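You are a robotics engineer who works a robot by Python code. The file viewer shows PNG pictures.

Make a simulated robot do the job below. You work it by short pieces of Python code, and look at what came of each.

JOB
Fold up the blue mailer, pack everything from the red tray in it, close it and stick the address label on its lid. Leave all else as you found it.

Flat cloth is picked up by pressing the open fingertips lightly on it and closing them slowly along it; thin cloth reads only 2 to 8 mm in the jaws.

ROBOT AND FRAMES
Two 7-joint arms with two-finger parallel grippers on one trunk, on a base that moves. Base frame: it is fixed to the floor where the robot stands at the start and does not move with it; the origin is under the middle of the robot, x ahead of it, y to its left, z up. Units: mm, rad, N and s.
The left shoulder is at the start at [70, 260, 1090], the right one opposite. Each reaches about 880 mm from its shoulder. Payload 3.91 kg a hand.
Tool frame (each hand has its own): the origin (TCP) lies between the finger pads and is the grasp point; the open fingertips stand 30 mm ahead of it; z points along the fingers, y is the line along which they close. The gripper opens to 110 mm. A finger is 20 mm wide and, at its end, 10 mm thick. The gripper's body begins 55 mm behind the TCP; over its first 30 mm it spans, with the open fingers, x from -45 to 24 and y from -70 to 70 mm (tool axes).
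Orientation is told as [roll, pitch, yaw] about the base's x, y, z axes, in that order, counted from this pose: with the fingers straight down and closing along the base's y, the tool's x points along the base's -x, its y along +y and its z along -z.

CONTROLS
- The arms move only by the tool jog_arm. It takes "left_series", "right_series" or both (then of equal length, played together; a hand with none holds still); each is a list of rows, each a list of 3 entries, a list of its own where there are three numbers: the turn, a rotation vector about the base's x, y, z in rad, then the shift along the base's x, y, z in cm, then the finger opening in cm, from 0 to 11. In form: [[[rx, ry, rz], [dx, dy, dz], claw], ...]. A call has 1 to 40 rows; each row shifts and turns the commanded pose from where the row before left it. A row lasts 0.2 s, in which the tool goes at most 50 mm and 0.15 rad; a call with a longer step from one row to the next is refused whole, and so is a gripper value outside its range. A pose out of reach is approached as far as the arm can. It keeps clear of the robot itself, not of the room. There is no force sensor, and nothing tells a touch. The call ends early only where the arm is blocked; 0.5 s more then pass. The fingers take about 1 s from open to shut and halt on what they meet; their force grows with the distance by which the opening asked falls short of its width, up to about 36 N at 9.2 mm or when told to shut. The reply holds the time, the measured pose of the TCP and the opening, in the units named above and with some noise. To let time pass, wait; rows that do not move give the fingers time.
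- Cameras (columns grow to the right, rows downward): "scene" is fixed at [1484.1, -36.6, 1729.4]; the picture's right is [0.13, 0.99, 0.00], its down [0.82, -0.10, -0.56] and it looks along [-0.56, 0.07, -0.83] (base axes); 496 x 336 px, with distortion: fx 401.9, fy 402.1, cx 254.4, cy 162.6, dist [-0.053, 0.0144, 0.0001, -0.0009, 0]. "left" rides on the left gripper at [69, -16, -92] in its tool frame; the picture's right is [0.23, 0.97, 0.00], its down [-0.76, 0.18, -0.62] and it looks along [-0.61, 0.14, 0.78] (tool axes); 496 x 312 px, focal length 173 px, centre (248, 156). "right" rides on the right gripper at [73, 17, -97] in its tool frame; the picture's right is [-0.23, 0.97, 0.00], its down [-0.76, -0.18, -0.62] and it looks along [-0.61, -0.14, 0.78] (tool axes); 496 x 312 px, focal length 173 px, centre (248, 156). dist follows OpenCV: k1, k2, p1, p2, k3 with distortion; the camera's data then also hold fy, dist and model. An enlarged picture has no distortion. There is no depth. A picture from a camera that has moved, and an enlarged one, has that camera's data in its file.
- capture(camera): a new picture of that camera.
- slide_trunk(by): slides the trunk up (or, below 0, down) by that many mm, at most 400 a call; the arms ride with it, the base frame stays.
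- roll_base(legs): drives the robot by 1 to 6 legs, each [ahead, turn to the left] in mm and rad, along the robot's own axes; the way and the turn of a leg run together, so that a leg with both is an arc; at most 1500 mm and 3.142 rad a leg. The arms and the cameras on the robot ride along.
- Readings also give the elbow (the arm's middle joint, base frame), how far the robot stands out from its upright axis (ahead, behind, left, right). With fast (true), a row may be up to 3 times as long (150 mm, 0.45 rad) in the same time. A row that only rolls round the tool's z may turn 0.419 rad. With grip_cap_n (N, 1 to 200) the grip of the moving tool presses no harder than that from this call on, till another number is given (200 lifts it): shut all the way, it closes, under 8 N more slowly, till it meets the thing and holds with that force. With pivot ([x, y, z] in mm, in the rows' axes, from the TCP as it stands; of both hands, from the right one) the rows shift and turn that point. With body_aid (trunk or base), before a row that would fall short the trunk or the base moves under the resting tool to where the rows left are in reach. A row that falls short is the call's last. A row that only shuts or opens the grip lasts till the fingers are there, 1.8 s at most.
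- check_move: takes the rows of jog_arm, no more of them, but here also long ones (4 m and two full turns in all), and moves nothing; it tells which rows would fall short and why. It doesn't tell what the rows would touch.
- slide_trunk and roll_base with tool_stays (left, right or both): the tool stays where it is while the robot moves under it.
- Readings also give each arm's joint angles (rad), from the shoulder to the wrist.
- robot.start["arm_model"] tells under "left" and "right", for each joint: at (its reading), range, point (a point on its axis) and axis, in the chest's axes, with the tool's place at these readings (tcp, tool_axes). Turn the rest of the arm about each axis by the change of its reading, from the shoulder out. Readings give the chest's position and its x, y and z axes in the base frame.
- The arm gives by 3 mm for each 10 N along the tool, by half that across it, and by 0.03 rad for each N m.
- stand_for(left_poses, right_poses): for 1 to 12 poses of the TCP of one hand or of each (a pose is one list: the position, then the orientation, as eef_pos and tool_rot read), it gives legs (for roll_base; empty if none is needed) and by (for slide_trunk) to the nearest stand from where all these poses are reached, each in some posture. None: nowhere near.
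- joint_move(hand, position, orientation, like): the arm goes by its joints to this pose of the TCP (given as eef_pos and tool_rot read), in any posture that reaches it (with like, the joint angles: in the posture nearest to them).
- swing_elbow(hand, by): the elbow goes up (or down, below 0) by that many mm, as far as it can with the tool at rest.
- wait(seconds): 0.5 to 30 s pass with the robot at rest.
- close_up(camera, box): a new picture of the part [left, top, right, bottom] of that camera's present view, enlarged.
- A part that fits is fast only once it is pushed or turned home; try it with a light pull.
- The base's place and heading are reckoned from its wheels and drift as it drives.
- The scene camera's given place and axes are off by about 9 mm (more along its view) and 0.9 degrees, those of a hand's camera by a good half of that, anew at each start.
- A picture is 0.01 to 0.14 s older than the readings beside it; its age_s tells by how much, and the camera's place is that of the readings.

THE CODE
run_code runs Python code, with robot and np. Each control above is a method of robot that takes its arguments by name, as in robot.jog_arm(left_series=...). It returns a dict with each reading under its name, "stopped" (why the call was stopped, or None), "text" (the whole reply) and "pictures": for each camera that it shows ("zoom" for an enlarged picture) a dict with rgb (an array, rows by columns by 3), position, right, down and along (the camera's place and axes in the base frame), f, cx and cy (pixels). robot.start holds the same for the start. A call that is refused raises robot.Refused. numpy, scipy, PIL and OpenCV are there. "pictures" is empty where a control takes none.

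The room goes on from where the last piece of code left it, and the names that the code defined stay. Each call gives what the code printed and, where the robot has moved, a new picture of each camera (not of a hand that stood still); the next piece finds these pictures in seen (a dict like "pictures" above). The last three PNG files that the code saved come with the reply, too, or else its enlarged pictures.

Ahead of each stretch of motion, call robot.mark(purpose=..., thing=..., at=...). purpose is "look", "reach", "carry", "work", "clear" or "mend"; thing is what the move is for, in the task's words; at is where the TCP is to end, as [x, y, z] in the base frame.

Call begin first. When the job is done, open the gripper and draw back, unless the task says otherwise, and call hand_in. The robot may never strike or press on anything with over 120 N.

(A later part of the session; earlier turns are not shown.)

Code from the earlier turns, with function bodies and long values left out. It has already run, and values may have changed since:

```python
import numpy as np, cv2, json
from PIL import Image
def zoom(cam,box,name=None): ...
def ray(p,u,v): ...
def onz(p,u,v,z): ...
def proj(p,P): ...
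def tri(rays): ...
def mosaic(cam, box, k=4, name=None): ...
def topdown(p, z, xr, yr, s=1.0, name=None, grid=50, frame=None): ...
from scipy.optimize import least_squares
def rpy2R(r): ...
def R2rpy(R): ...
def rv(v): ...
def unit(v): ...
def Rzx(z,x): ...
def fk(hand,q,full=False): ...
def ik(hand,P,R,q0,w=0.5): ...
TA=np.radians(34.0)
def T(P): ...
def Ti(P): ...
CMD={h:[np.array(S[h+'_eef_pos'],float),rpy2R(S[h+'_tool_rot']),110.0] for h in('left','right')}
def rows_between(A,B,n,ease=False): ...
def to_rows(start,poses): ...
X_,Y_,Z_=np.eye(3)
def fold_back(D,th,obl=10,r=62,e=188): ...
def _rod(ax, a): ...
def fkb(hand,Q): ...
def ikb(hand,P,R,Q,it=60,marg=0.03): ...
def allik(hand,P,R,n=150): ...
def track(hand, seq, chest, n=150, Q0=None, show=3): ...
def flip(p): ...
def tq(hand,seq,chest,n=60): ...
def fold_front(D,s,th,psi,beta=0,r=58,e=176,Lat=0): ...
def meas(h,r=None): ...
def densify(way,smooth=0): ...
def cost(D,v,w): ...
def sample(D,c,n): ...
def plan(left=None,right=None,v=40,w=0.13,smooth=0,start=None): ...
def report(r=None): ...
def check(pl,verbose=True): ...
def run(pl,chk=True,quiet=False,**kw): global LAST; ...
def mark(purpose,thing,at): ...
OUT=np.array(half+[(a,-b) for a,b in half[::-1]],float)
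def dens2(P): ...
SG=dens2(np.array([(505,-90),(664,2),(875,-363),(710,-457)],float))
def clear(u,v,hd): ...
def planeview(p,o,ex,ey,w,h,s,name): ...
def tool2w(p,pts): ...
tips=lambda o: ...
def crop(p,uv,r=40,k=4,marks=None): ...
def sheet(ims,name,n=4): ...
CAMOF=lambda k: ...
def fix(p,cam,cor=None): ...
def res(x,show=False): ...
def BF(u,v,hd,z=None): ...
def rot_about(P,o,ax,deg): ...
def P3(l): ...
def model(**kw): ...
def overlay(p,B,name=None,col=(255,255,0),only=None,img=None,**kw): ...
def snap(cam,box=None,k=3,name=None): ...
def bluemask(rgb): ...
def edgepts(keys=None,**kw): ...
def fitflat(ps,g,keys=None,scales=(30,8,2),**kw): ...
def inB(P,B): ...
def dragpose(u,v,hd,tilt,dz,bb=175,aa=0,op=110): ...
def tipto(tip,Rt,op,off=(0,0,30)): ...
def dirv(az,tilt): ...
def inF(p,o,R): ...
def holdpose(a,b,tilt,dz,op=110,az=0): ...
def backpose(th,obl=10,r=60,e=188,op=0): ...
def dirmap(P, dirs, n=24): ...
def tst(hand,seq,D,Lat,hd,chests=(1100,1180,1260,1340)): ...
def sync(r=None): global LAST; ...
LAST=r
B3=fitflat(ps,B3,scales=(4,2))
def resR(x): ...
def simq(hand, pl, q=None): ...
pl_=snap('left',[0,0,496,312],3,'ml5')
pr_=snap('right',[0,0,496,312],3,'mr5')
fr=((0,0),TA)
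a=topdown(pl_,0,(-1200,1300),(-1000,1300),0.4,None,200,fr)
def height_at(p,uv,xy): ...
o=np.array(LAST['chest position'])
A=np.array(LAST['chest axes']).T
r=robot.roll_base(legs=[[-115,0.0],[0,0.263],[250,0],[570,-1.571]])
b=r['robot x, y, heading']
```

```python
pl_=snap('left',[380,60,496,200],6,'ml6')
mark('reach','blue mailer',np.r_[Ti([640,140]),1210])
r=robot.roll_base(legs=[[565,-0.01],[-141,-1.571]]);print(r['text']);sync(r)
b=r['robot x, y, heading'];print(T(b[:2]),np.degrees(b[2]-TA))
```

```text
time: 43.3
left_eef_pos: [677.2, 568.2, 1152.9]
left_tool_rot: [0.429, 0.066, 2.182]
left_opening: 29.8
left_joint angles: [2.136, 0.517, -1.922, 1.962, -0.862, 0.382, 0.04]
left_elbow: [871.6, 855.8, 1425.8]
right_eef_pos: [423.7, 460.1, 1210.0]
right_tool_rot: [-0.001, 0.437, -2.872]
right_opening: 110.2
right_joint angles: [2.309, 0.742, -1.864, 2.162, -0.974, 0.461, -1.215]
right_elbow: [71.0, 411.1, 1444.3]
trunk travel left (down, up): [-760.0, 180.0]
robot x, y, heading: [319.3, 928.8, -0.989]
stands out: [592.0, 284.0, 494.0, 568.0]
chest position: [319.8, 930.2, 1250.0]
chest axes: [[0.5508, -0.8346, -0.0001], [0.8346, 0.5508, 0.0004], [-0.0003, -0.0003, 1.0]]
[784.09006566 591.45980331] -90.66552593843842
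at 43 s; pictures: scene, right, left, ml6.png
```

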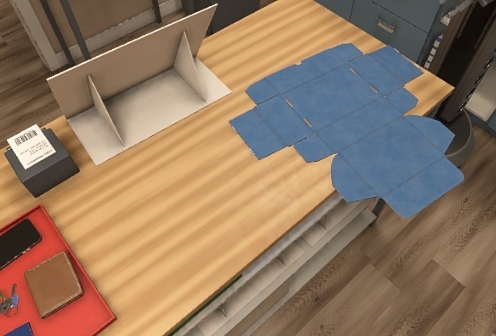

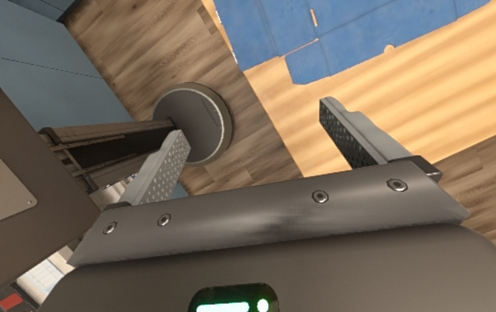

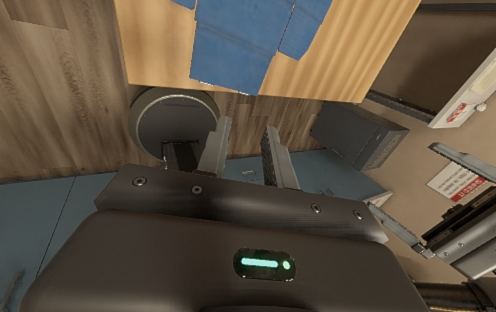

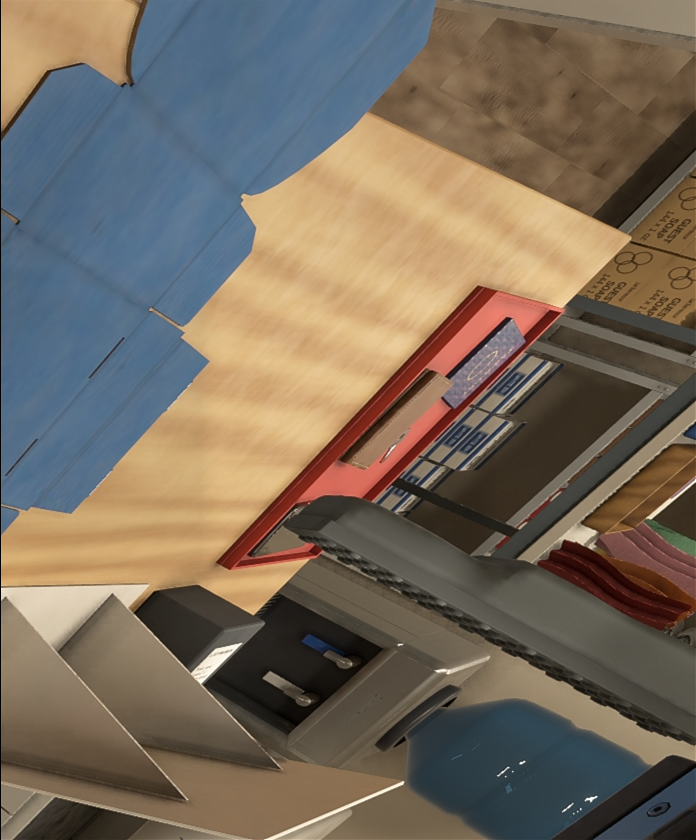

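```python
pl_=snap('left',[100,0,400,120],5,'ml7'); pr_=snap('right',[190,0,496,150],5,'mr7')
overlay(pl_,BF(*B3),'o1');overlay(pr_,BF(*B3),'o2');
```

```text
at 43 s; pictures: mr7.png, o1.png, o2.png
```

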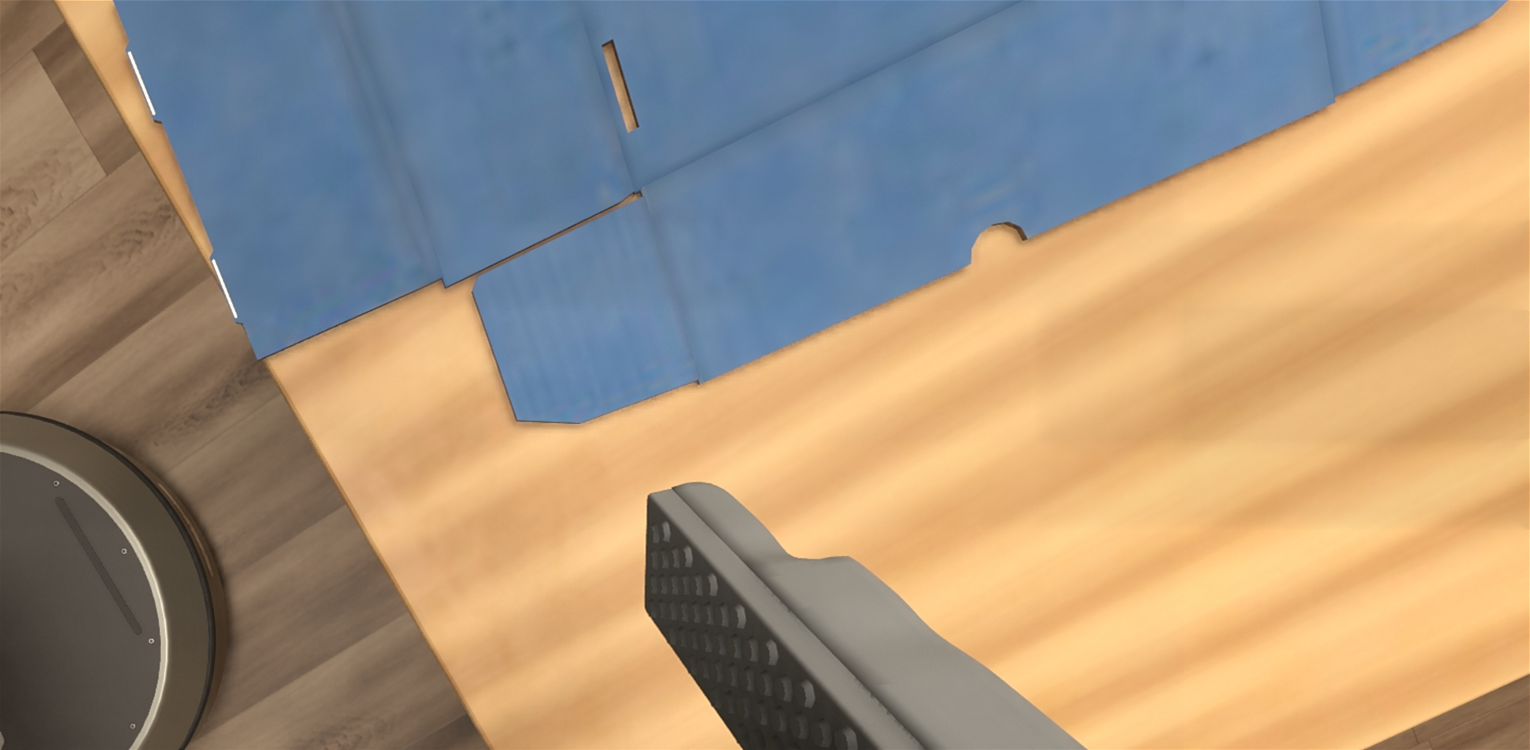

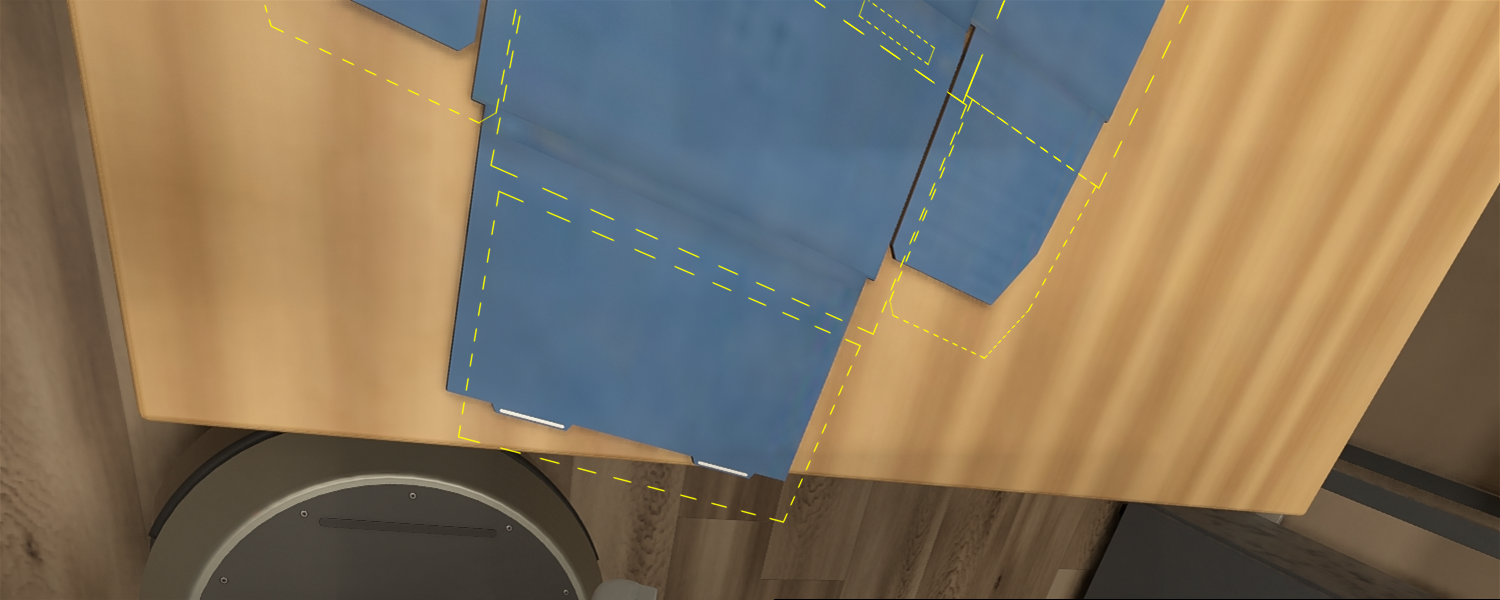

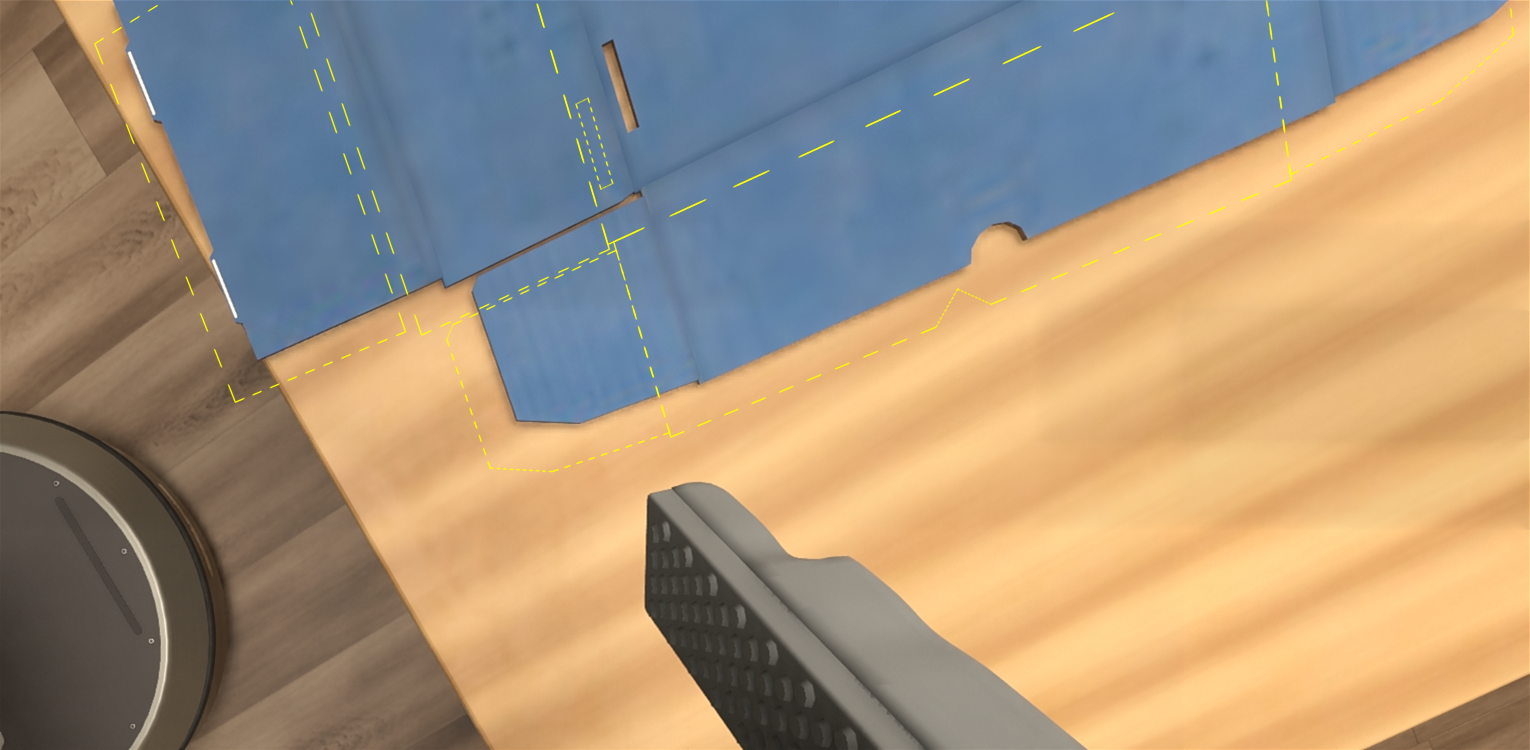

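```python
def fitpts(obs,g,free=(),showres=True,**kw):
    # obs: (picture, point in blank frame or (panel,index), pixel); fits blank pose (table frame) and free fold angles
    def f(x):
        o,R=BF(*x[:3]); A=dict(kw);A.update(dict(zip(free,x[3:])));M=model(**A) if any(isinstance(P[0],str) for _,P,_ in obs) else None
        return np.concatenate([proj(p,o+R@(M[P[0]][P[1]] if isinstance(P[0],str) else np.r_[P,0][:3]))-uv for p,P,uv in obs])
    s=least_squares(f,np.r_[g,[kw.get(k,0) for k in free]]); 
    if showres: print('fit',s.x.round(1),dict(zip(free,s.x[3:].round(1))),'res',s.fun.round(0))
    return s.x
oL=[(pl_,(76,296.5),(448,389)),(pl_,(-76,296.5),(785,481)),(pl_,(-147,200),(991,304)),(pl_,(83,209.5),(473,98)),(pl_,(-83,209.5),(874,279)),(pl_,(-165,123),(1108,121)),(pl_,(89,200),(458,50))]
oR=[(pr_,(-76,296.5),(258,359)),(pr_,(-147,200),(517,420)),(pr_,(-165,123),(700,383)),(pr_,(-165,-123),(1335,101)),(pr_,(-83,209.5),(445,287)),(pr_,(-60,117),(638,127)),(pr_,(-26.5,122),(602,42))]
fitpts(oL,B3);fitpts(oR,B3);Bo=fitpts(oL+oR,B3)
ps=snap('scene',[210,25,480,235],5);Bs=fitflat(ps,B3,scales=(4,2))
# world -> odometry
DR=[0.0,np.zeros(3)]
def setdrift(Bworld,Bodo):
    # both in the present table frame
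    o1,R1=BF(*Bworld);o2,R2=BF(*Bodo);da=np.radians(Bodo[2]-Bworld[2]);Rd=rv(Z_*da);t=o2-Rd@o1
    global TA
    DR[1]=Rd@DR[1]+t;DR[0]+=da;TA+=da
def T(P):
    P=np.array(P,float);q=P[:2]-DR[1][:2];return np.r_[q[0]*np.cos(TA)+q[1]*np.sin(TA),-q[0]*np.sin(TA)+q[1]*np.cos(TA),P[2:]]
def Ti(P):
    P=np.array(P,float);return np.r_[P[0]*np.cos(TA)-P[1]*np.sin(TA)+DR[1][0],P[0]*np.sin(TA)+P[1]*np.cos(TA)+DR[1][1],P[2:]]
_fix0=fix
def fix(p,cam,cor=None):
    q=_fix0(p,cam,cor)
    if cam=='scene':
        Rd=rv(Z_*DR[0]);q['position']=Rd@q['position']+DR[1]
        for k in('right','down','along'): q[k]=Rd@q[k]
    return q
setdrift(Bs,Bo);print(DR)
fitpts(oL+oR,B3);b=LAST['robot x, y, heading'];print('robot',T(b[:2]),np.degrees(b[2]-TA))
print('corner',T(onz(pl_,143,415,900)),T(onz(pl_,1305,513,900)))
```

```text
fit [ 760.5 -181.4   -7.3] {} res [-2.  1.  1. -1.  1.  1. -1. -1.  1.  0.  1.  0. -0.  1.]
fit [ 765.4 -180.    -7.4] {} res [-1.  0.  0.  0.  1.  1. -0.  0.  1. -1.  1. -2. -2.  2.]
fit [ 763.4 -180.7   -7.2] {} res [-8.  3. -4. -0. -3.  1. -9.  1. -4.  1. -3. -1. -8.  2.  4.  6.  6.  5.
  6.  4.  5.  2.  6.  3.  5.  2.  3.  7.]
fit [ 749.6 -162.5   -8.6] median res 1.79 inl 0.59
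[np.float64(0.02505523466802228), array([ 29.00387145, -25.20072155,   0.        ])]
fit [ 749.6 -162.5   -8.6] {} res [-8.  3. -4. -0. -3.  1. -9.  1. -4.  1. -3. -1. -8.  2.  4.  6.  6.  5.
  6.  4.  5.  2.  6.  3.  5.  2.  3.  7.]
robot [789.64119979 608.97946974] -92.10108513962595
corner [961.92772886 137.17804605 900.        ] [305.78690112 138.05289271 900.        ]
at 43 s; pictures: 370_zoom.png, 371_zoom.png, 372_zoom.png
```

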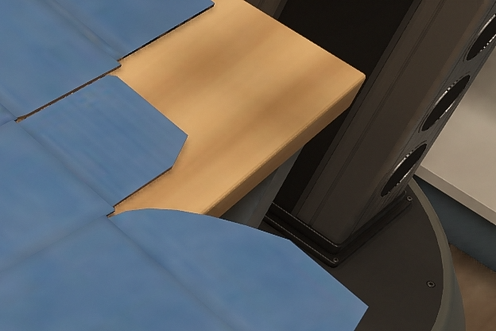

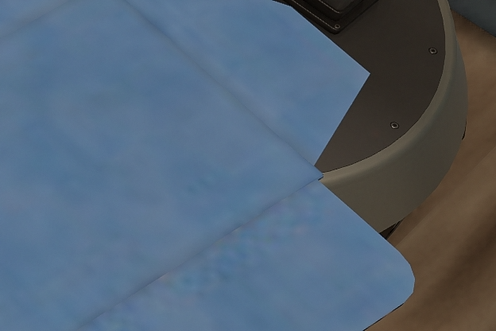

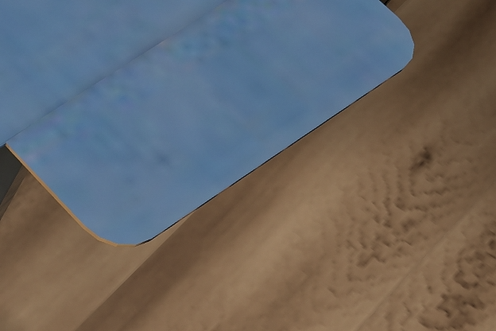

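```python
B3=np.array([749.6,-162.5,-8.6])
def W(p,B): o,R=BF(*B); return inF(p,o,R)
path2=[tuple(B3),(775,-90,-14),(798,-25,-36),(806,10,-56),(808,28,-72)]
print([round(min(clear_ for clear_ in [np.linalg.norm((dens2(OUT)@BF(*x)[1][:2,:2].T+BF(*x)[0][:2])[:,None]-(SG@rv(Z_*DR[0])[:2,:2].T+DR[1][:2])[None],axis=2).min() for x in np.linspace(a,b,8)])) for a,b in zip(path2[:-1],path2[1:])])
HP=lambda a,b,dz,op=110,tilt=25,az=-10: flip(holdpose(a,b,tilt,dz,op,az))
pre=W(HP(-22,45,25),B3)
wayR=[pre]+[W(HP(-22-3*i,45+4*i,-6.5),B) for i,B in enumerate(path2)]
waitL=W(tipto((141,270,110),Rzx(dirv(-95,70),X_),40),path2[-1])
pl=plan(right=wayR);check(pl);simq('right',pl)
pl=plan(left=[waitL]);check(pl);simq('left',pl)
wayL=[waitL,W(backpose(0,e=250,op=40),path2[-1])]+[W(backpose(t),path2[-1]) for t in range(0,121,10)]
pl=plan(left=wayL);check(pl);simq('left',pl)
```

```text
[37, 71, 126, 158]
check(22 rows): right hand would fall short: row 21, 22 (row 21: the arm would meet the other arm; short by 11.0 mm and 0.122 rad; another posture of the arm reaches the last pose; with body_aid the robot looks for a place from which the rows are in reach)
right end q [ 1.54 -0.18 -1.8   1.47 -1.3  -0.45 -0.1 ] elbow [ 425.  477. 1230.] worst err 0.0
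check(9 rows): every row is in reach
left end q [ 1.46  1.03 -1.88  1.26 -0.15  1.   -0.42] elbow [ 953. 1005. 1217.] worst err 0.0
check(30 rows): every row is in reach
left end q [ 1.43  0.86 -2.44  1.61  0.75  0.38 -2.29] elbow [ 945.  953. 1191.] worst err 0.0
at 43 s; pictures: scene
```

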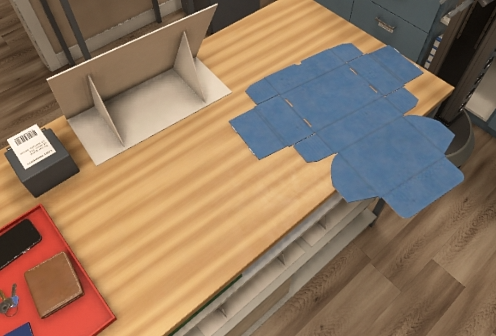

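```python
HP=lambda a,b,dz,op=110,tilt=28,az=-2: flip(holdpose(a,b,tilt,dz,op,az))
pre=W(HP(-22,45,18),B3)
wayR=[pre]+[W(HP(-22-3*i,45+4*i,-6.5),B) for i,B in enumerate(path2)]
pl=plan(left=[waitL],right=[pre]);pl2=plan(right=wayR[1:],start={'right':pre})
allp={'left':pl['left']+[waitL]*len(pl2['right']),'right':pl['right']+pl2['right']}
if check(allp):
    simq('right',allp)
    mark('reach','blue mailer',pre[0]);run(pl)
    pr_=snap('right',None,3);overlay(pr_,BF(*B3),'o1')
    ps=snap('scene',[210,0,496,235],4);overlay(ps,BF(*B3),'o2')
```

```text
check(24 rows): every row is in reach
right end q [ 1.48 -0.12 -1.74  1.55 -1.29 -0.56 -0.26] elbow [ 407.  461. 1211.] worst err 0.0
  left [ 965.9  619.6 1022.8] err [ 2.  -0.4 -0.3] rot err [ 0.     0.004 -0.001] open 40.0 q [ 1.46  1.03 -1.86  1.25 -0.18  1.   -0.43] elb [ 953. 1003. 1217.]
  right [689.9 306.6 950.9] err [ 0.6  1.6 -1.2] rot err [0.002 0.003 0.005] open 110.2 q [ 1.58 -0.08 -2.28  0.52 -0.61  0.84 -1.89] elb [ 393.  444. 1234.]
  t 46.7 chest [319.4, 931.9, 1248.3] stopped None
at 47 s; pictures: scene, right, left, o1.png, o2.png
```

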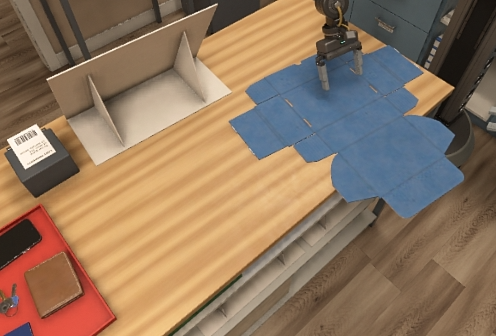

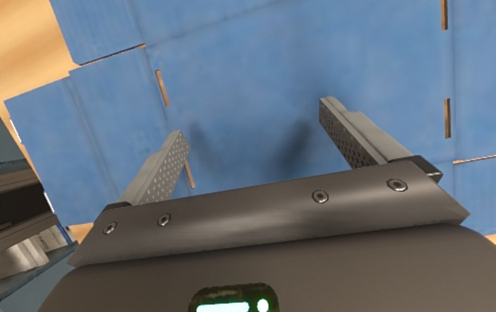

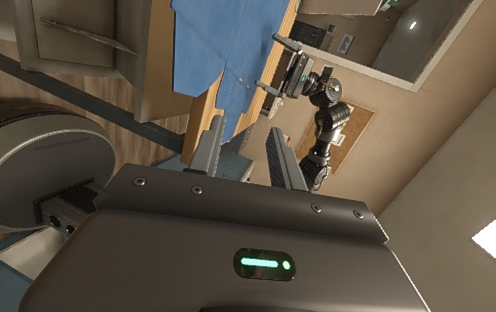

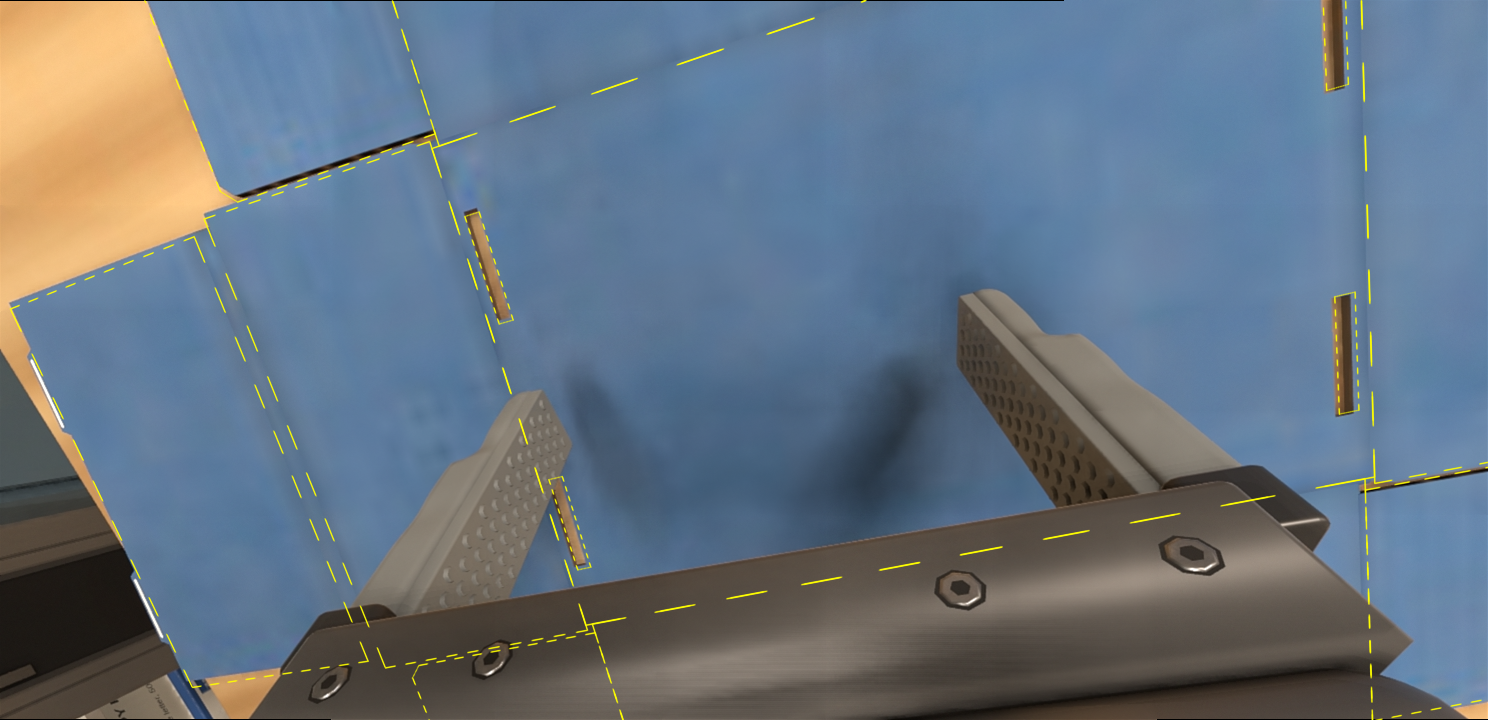

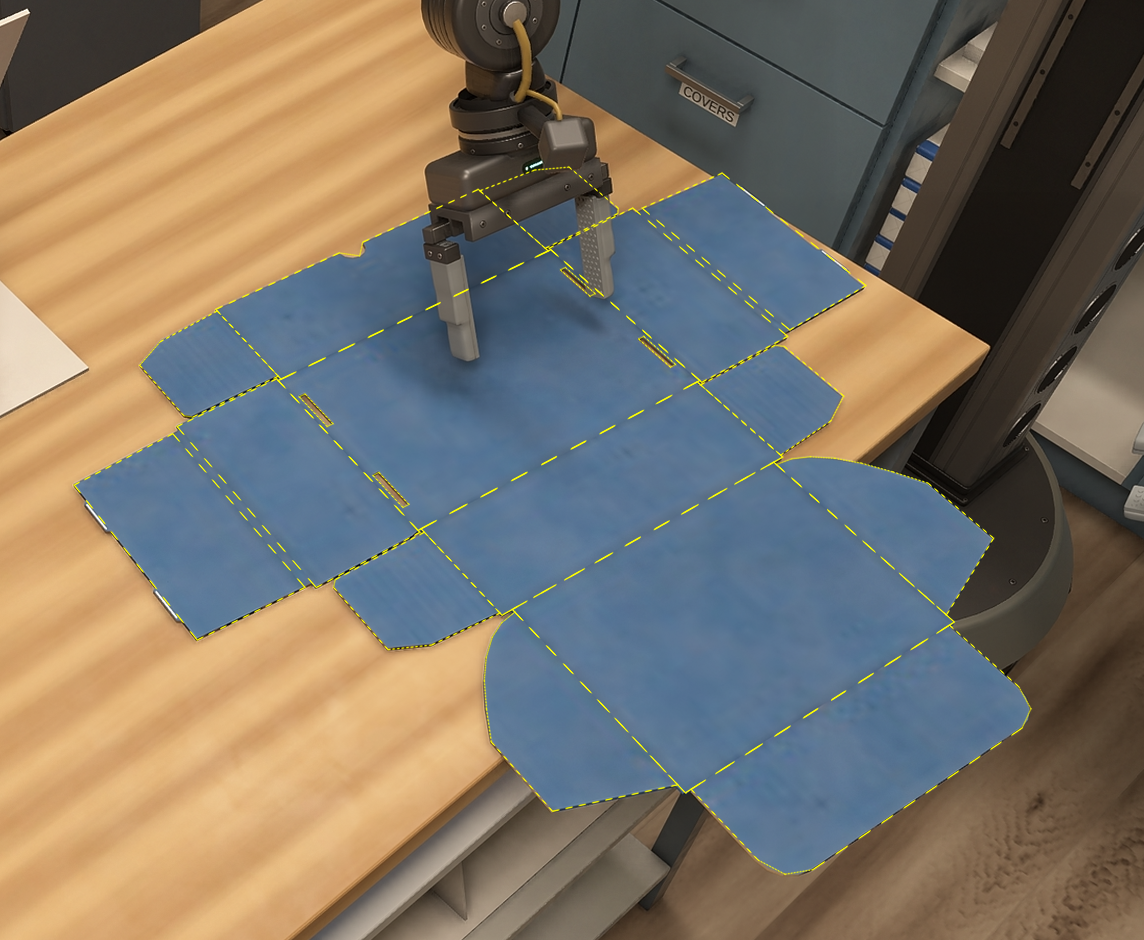

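```python
mark('carry','blue mailer',wayR[3][0])
pa=plan(right=[wayR[1]],v=10);pb=plan(right=wayR[2:4],v=15,w=0.06,smooth=30,start={'right':wayR[1]})
run({'right':pa['right']+pb['right']})
ps=snap('scene',[230,0,496,235],4);B4=fitflat(ps,path2[2]);overlay(ps,BF(*B4),'o1')
print(inB(tool2w(meas('right'),[(-10,-58,30),(-10,58,30)]),B4))
```

```text
left [ 965.4  619.8 1023.1] err [ 1.5 -0.2 -0. ] rot err [-0.001  0.002 -0.001] open 40.0 q [ 1.46  1.03 -1.86  1.25 -0.18  1.   -0.43] elb [ 952. 1004. 1212.]
  right [660.7 469.1 933.3] err [-0.3 -1.5  5.7] rot err [-0.002 -0.004 -0.004] open 109.4 q [ 1.58  0.15 -1.89  1.57 -0.81 -0.21 -1.14] elb [ 331.  395. 1245.]
  t 50.6 chest [320.1, 931.0, 1248.8] stopped None
fit [786.1 -61.4 -25.9] median res 1.56 inl 0.67
[[-11.57941619 150.09586844  -0.84376027]
 [-36.26535816  36.75319112  -0.63938766]]
at 51 s; pictures: scene, right, o1.png
```

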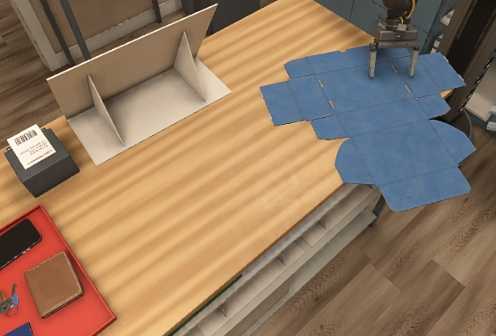

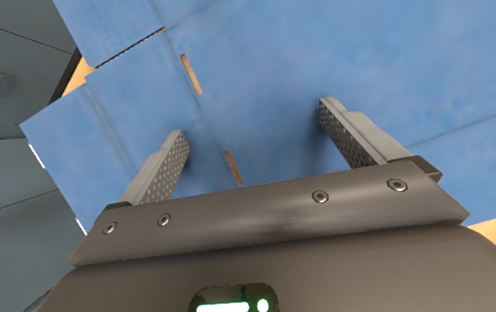

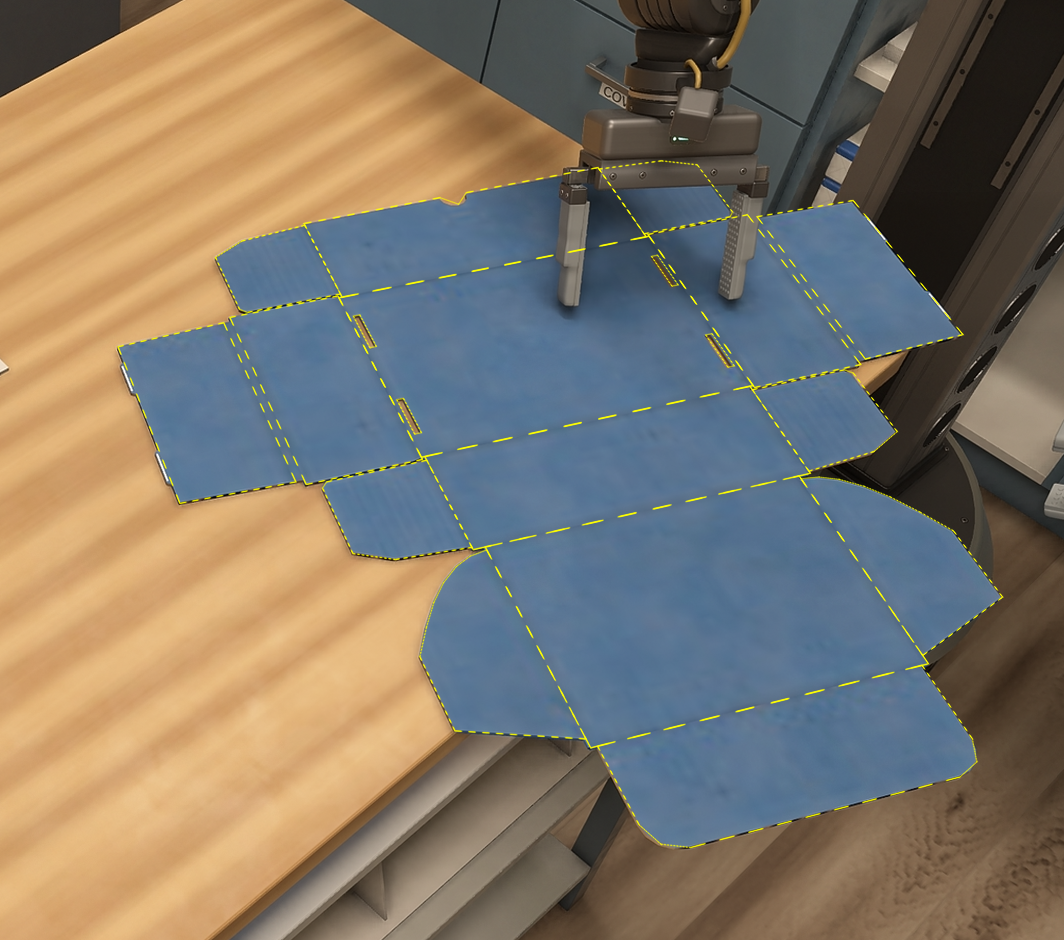

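```python
BFIN=np.array([805,28,-68.])
OB=14
def earapp(d,h,op): p=backpose(0,OB,op=op); p[0]=p[0]-p[1][:,2]*d+Z_*h; return p
appr=[W(earapp(75,55,36),B4),W(earapp(60,0,30),B4),W(earapp(0,0,30),B4)]
mv=[W(backpose(0,OB),B4+(BFIN-B4)*t) for t in (0.33,0.66,1)]
fold=[W(backpose(t,OB),BFIN) for t in range(10,121,10)]
pl=plan(left=appr+mv+fold);check(pl);simq('left',pl)
pl=plan(left=appr);simq('left',pl)
print([T(tool2w(m,[(-10,0,30)])[0]).round(0) for m in appr+mv])
```

```text
check(32 rows): every row is in reach
left end q [ 1.51  0.87 -2.54  1.77  0.74  0.17 -2.35] elbow [ 949.  957. 1209.] worst err 0.0
left end q [ 0.75  0.89 -1.7   1.72  0.75  0.03 -0.58] elbow [ 902. 1020. 1054.] worst err 0.0
[array([1016.,   87.,  956.]), array([1007.,   75.,  901.]), array([968.,  29., 901.]), array([991.,  13., 901.]), array([1002.,   -7.,  901.]), array([1001.,  -27.,  901.])]
at 51 s; pictures: scene
```

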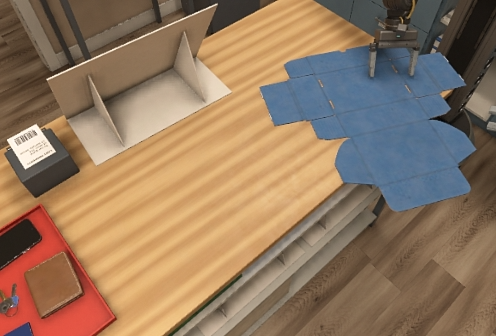

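```python
EE=194
def earapp(d,h,op): p=backpose(0,OB,e=EE,op=op); p[0]=p[0]-p[1][:,2]*d+Z_*h; return p
appr=[W(earapp(70,50,36),B4),W(earapp(45,0,30),B4)]
mark('reach','blue mailer',W(earapp(0,0,30),B4)[0])
run(plan(left=appr,smooth=30))
pl_=snap('left',[60,0,440,220],4);overlay(pl_,BF(*B4),'o1')
ps=snap('scene',[380,20,496,150],6);overlay(ps,BF(*B4),'o2');
```

```text
left [815.5 639.6 901.4] err [-0.2 -0.5 -0.1] rot err [-0.002 -0.003  0.002] open 30.0 q [ 0.7   0.99 -1.73  1.8   0.81  0.08 -0.62] elb [ 907. 1060. 1066.]
  right [660.6 469.6 933.3] err [-0.4 -1.   5.7] rot err [-0.002 -0.004 -0.004] open 109.9 q [ 1.58  0.15 -1.9   1.56 -0.8  -0.21 -1.14] elb [ 328.  397. 1244.]
  t 53.1 chest [320.0, 930.9, 1250.1] stopped None
at 53 s; pictures: scene, left, o1.png, o2.png
```

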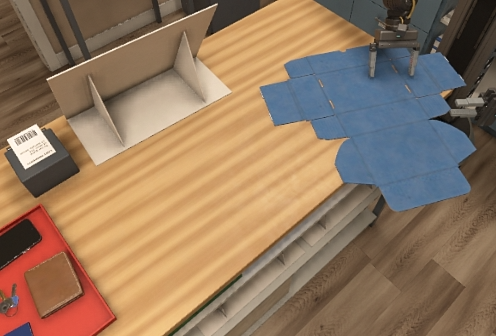

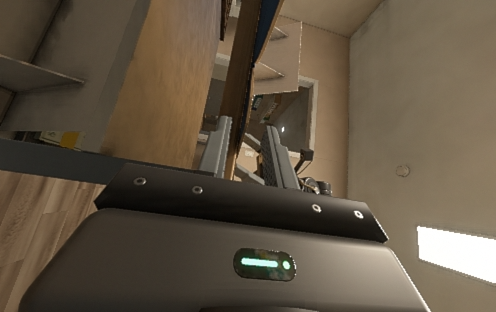

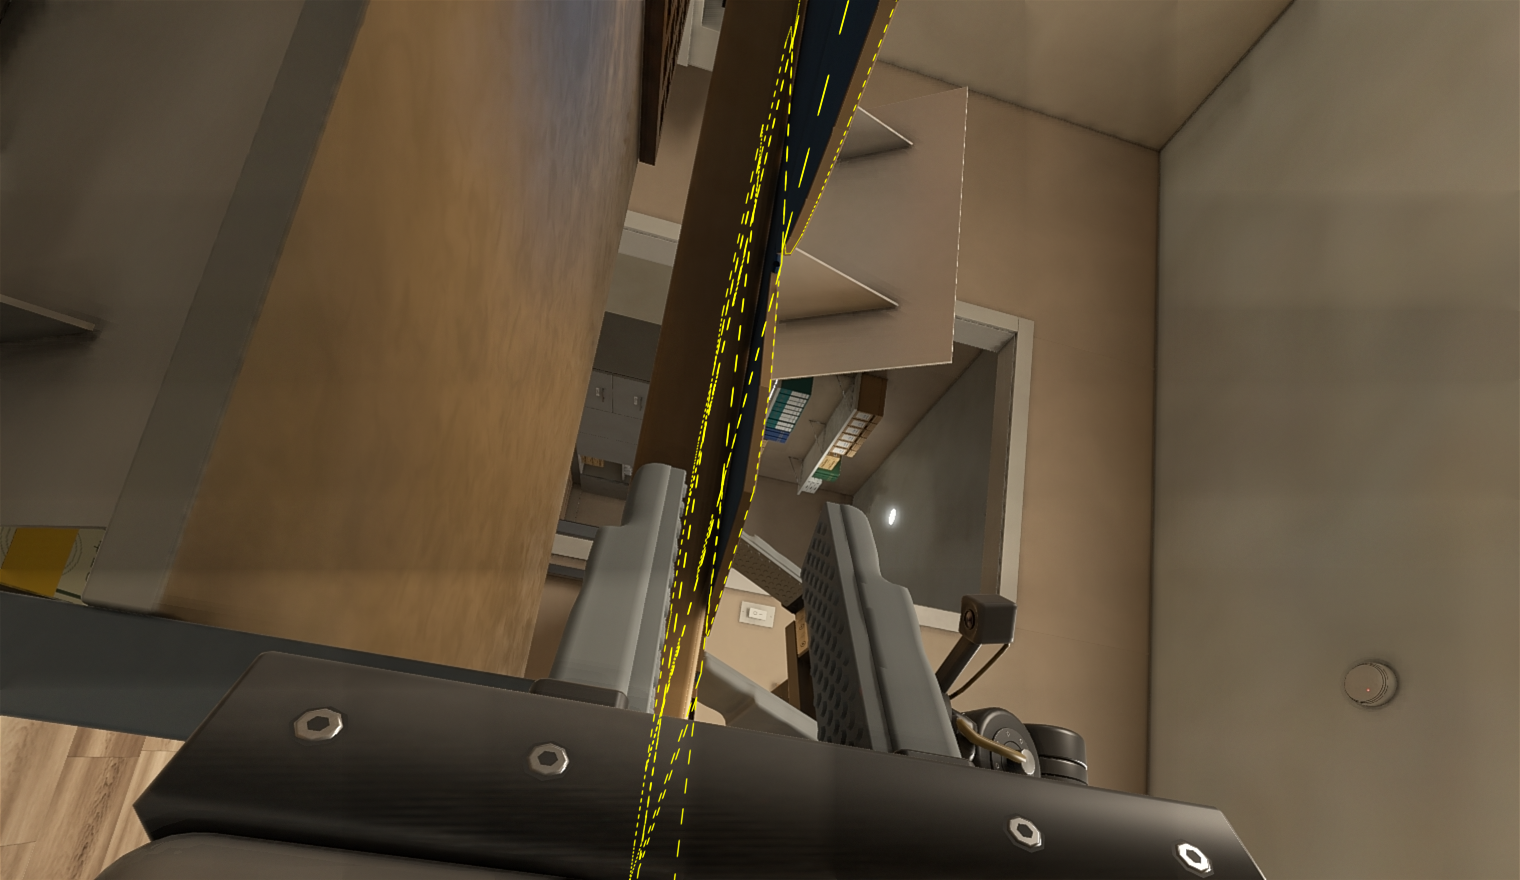

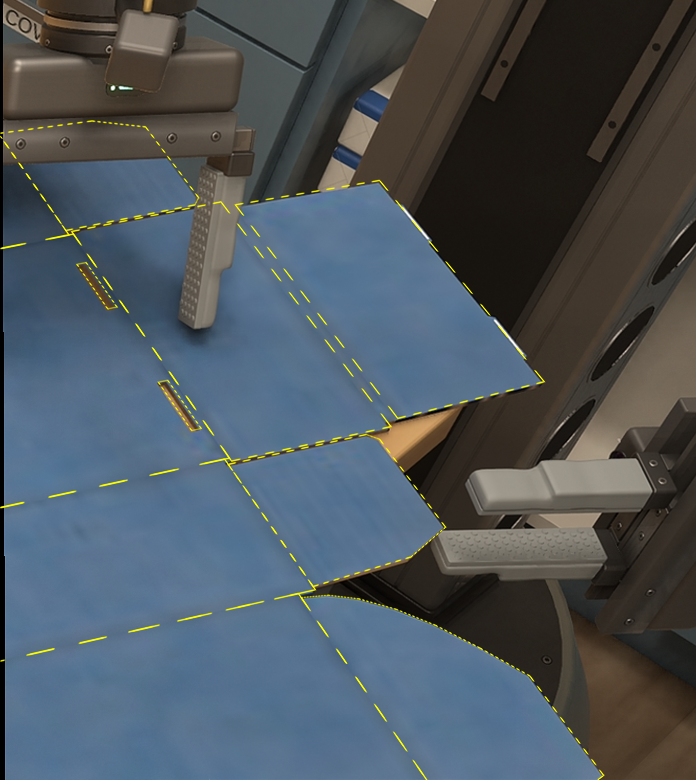

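```python
def holdR(a,b,dz,op=44,tilt=15): return tipto((a,b,dz),Rzx(dirv(90,tilt),-Y_),op,(10,0,30))
g=W(earapp(0,0,30),B4);g0=W(earapp(0,0,0),B4)
mv=[W(backpose(0,OB,e=EE),B4+(BFIN-B4)*t) for t in np.linspace(0,1,7)[1:]]
upR=[CMD['right'][0]+[0,0,30],CMD['right'][1],110]
waitR=W(holdR(-30,-255,90),BFIN)
pl=plan(right=[upR,waitR,W(holdR(0,-70,40),BFIN),W(holdR(0,-70,-5),BFIN)]);check(pl);simq('right',pl)
mark('reach','blue mailer',g[0])
pa=plan(left=[g],v=20);run({'left':pa['left']+[g0]})
```

```text
check(25 rows): every row is in reach
right end q [ 1.52  0.01 -1.74  0.87 -1.29  0.3   0.48] elbow [ 373.  430. 1225.] worst err 0.0
  left [812.1 594.6 902.1] err [-0.  -0.6  0.6] rot err [-0.002 -0.001  0.002] open 2.2 q [ 0.75  0.9  -1.73  1.72  0.77  0.04 -0.58] elb [ 904. 1021. 1058.]
  right [661.7 469.3 933.9] err [ 0.7 -1.3  6.3] rot err [-0.002 -0.004 -0.004] open 109.9 q [ 1.58  0.15 -1.9   1.56 -0.8  -0.21 -1.14] elb [ 328.  397. 1244.]
  t 54.9 chest [319.4, 930.4, 1251.4] stopped None
at 55 s; pictures: scene, left
```

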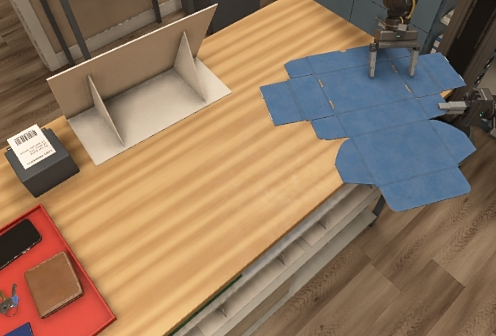

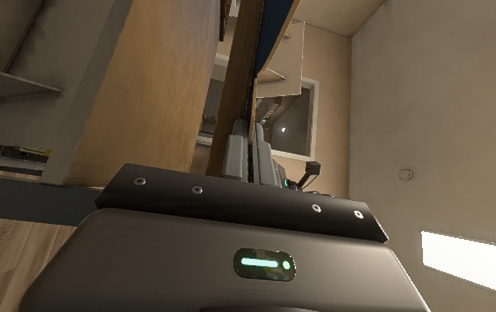

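```python
mark('carry','blue mailer',mv[-1][0])
pa=plan(right=[upR],v=20)
pb=plan(left=mv,right=[waitR],v=35,w=0.12,start={'left':CMD['left'],'right':upR})
run({'left':[CMD['left']]*len(pa['right'])+pb['left'],'right':pa['right']+pb['right']})
ps=snap('scene',[230,0,496,200],5);B5=fitflat(ps,BFIN);overlay(ps,BF(*B5),'o1')
pr_=snap('right',None,3);overlay(pr_,BF(*B5),'o2')
print(inB(meas('left')[0],B5), inB(tool2w(meas('left'),[(0,0,30)]),B5))
```

```text
left [892.6 553.3 901.1] err [ 0.7  1.4 -0.4] rot err [-0.004  0.005  0.003] open 2.2 q [ 0.93  0.6  -1.56  0.68  0.45  1.33 -0.19] elb [ 884.  898. 1053.]
  right [ 506.8  268.3 1024.2] err [-0.3  1.1 -0.2] rot err [ 0.003 -0.004 -0.002] open 43.7 q [ 1.78  0.24 -2.08  0.87 -1.27  0.7   0.26] elb [ 292.  387. 1312.]
  t 60.1 chest [321.5, 930.2, 1250.0] stopped None
fit [807.   27.7 -67.8] median res 1.77 inl 0.57
[140.3879025  193.3562579   -1.78140879] [[133.14018736 164.24550406  -1.59529988]]
at 60 s; pictures: scene, right, left, o1.png, o2.png
```

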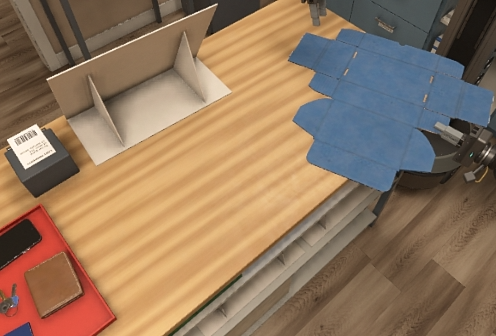

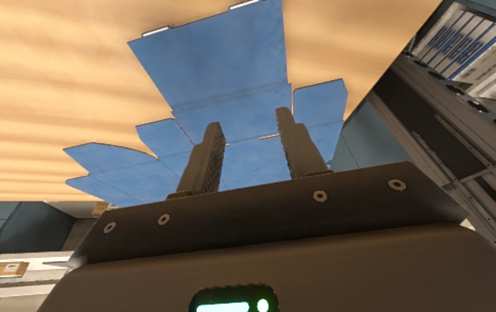

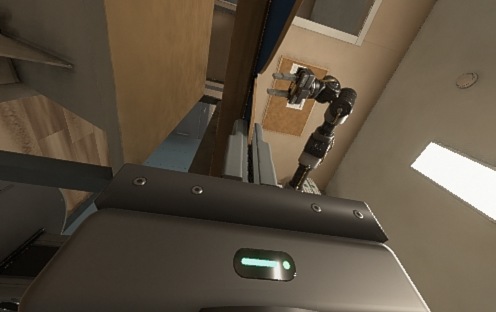

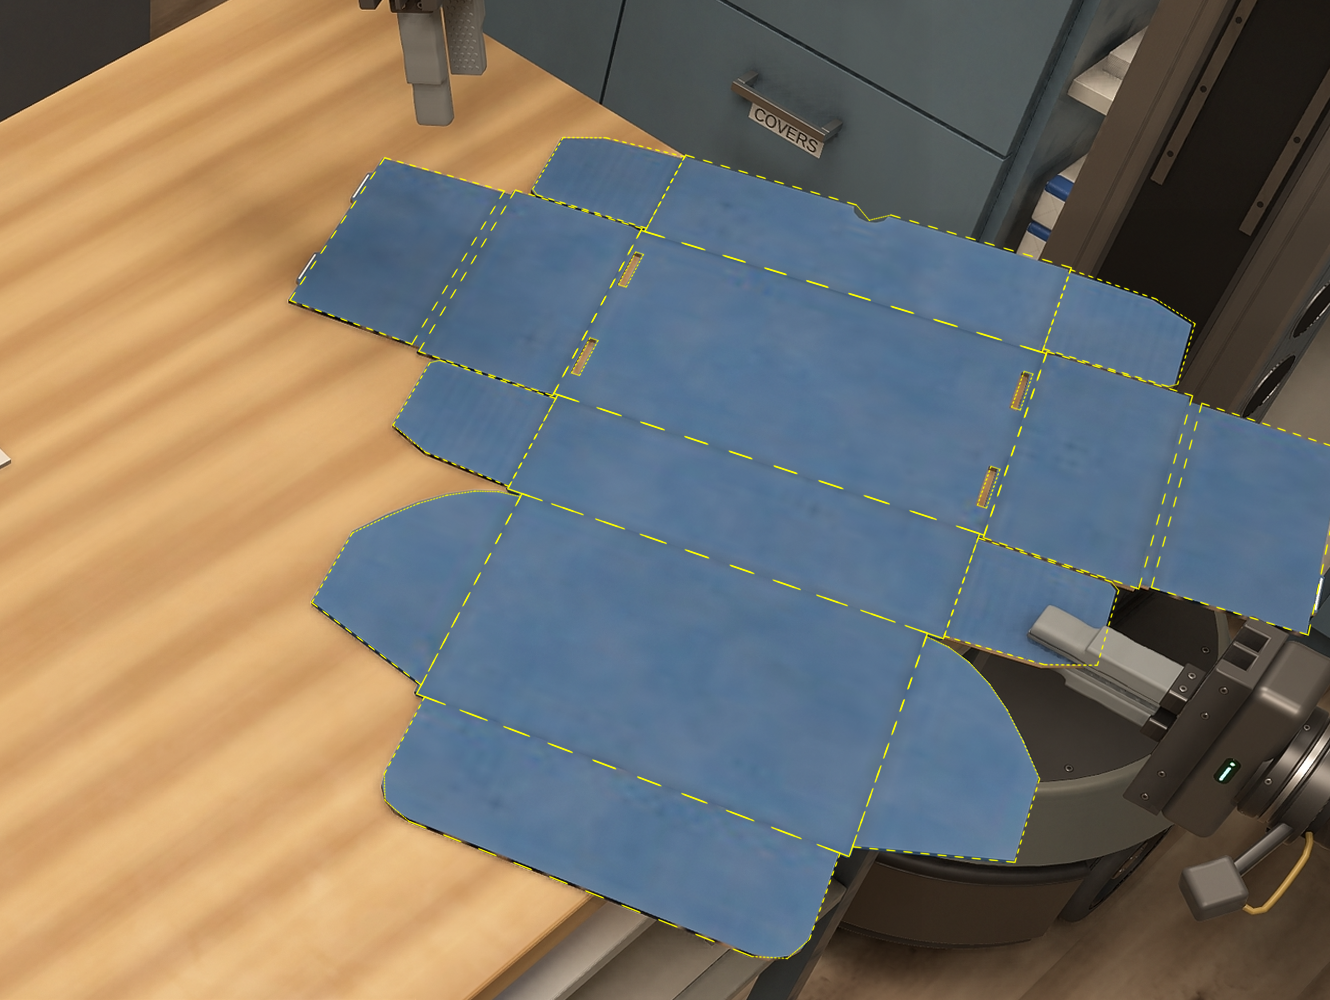

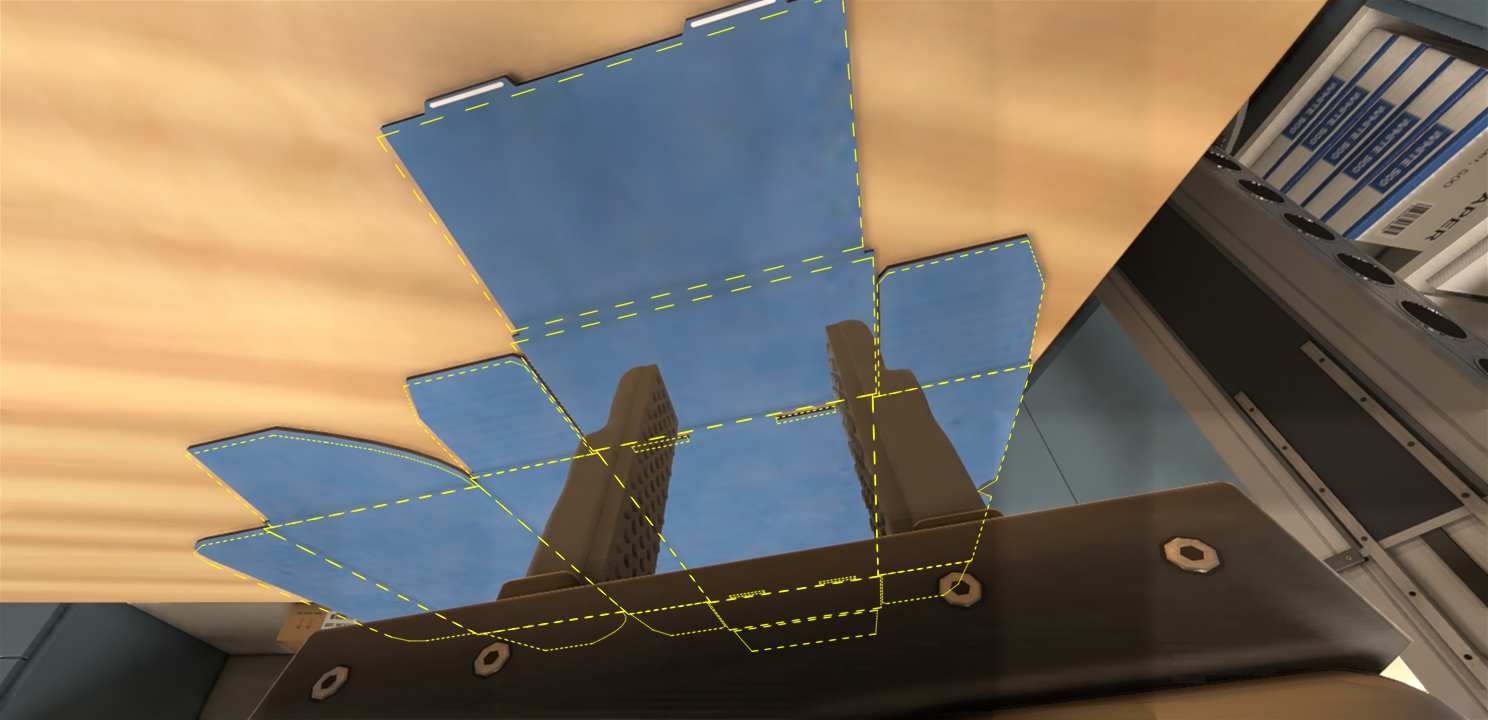

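```python
def foldL(ths,B=BFIN): return [W(backpose(t,OB,e=EE),B) for t in ths]
way=foldL(range(5,61,5))
mark('work','blue mailer',way[-1][0])
run(plan(left=way,w=0.11))
ps=snap('scene',[280,0,496,170],5);overlay(ps,BF(*B5),'o1',k=60)
pr_=snap('right',None,3);overlay(pr_,BF(*B5),'o2',k=60);
```

```text
left [867.  568.  953.4] err [ 0.4 -0.1 -0. ] rot err [0.002 0.011 0.009] open 2.0 q [ 1.4   0.83 -2.29  1.34  0.63  0.69 -1.12] elb [ 944.  940. 1182.]
  right [ 507.   268.3 1024. ] err [-0.1  1.1 -0.4] rot err [ 0.003 -0.004 -0.002] open 43.7 q [ 1.78  0.24 -2.08  0.87 -1.27  0.7   0.26] elb [ 292.  387. 1312.]
  t 62.7 chest [321.8, 930.2, 1250.4] stopped None
at 63 s; pictures: scene, left, o1.png, o2.png
```

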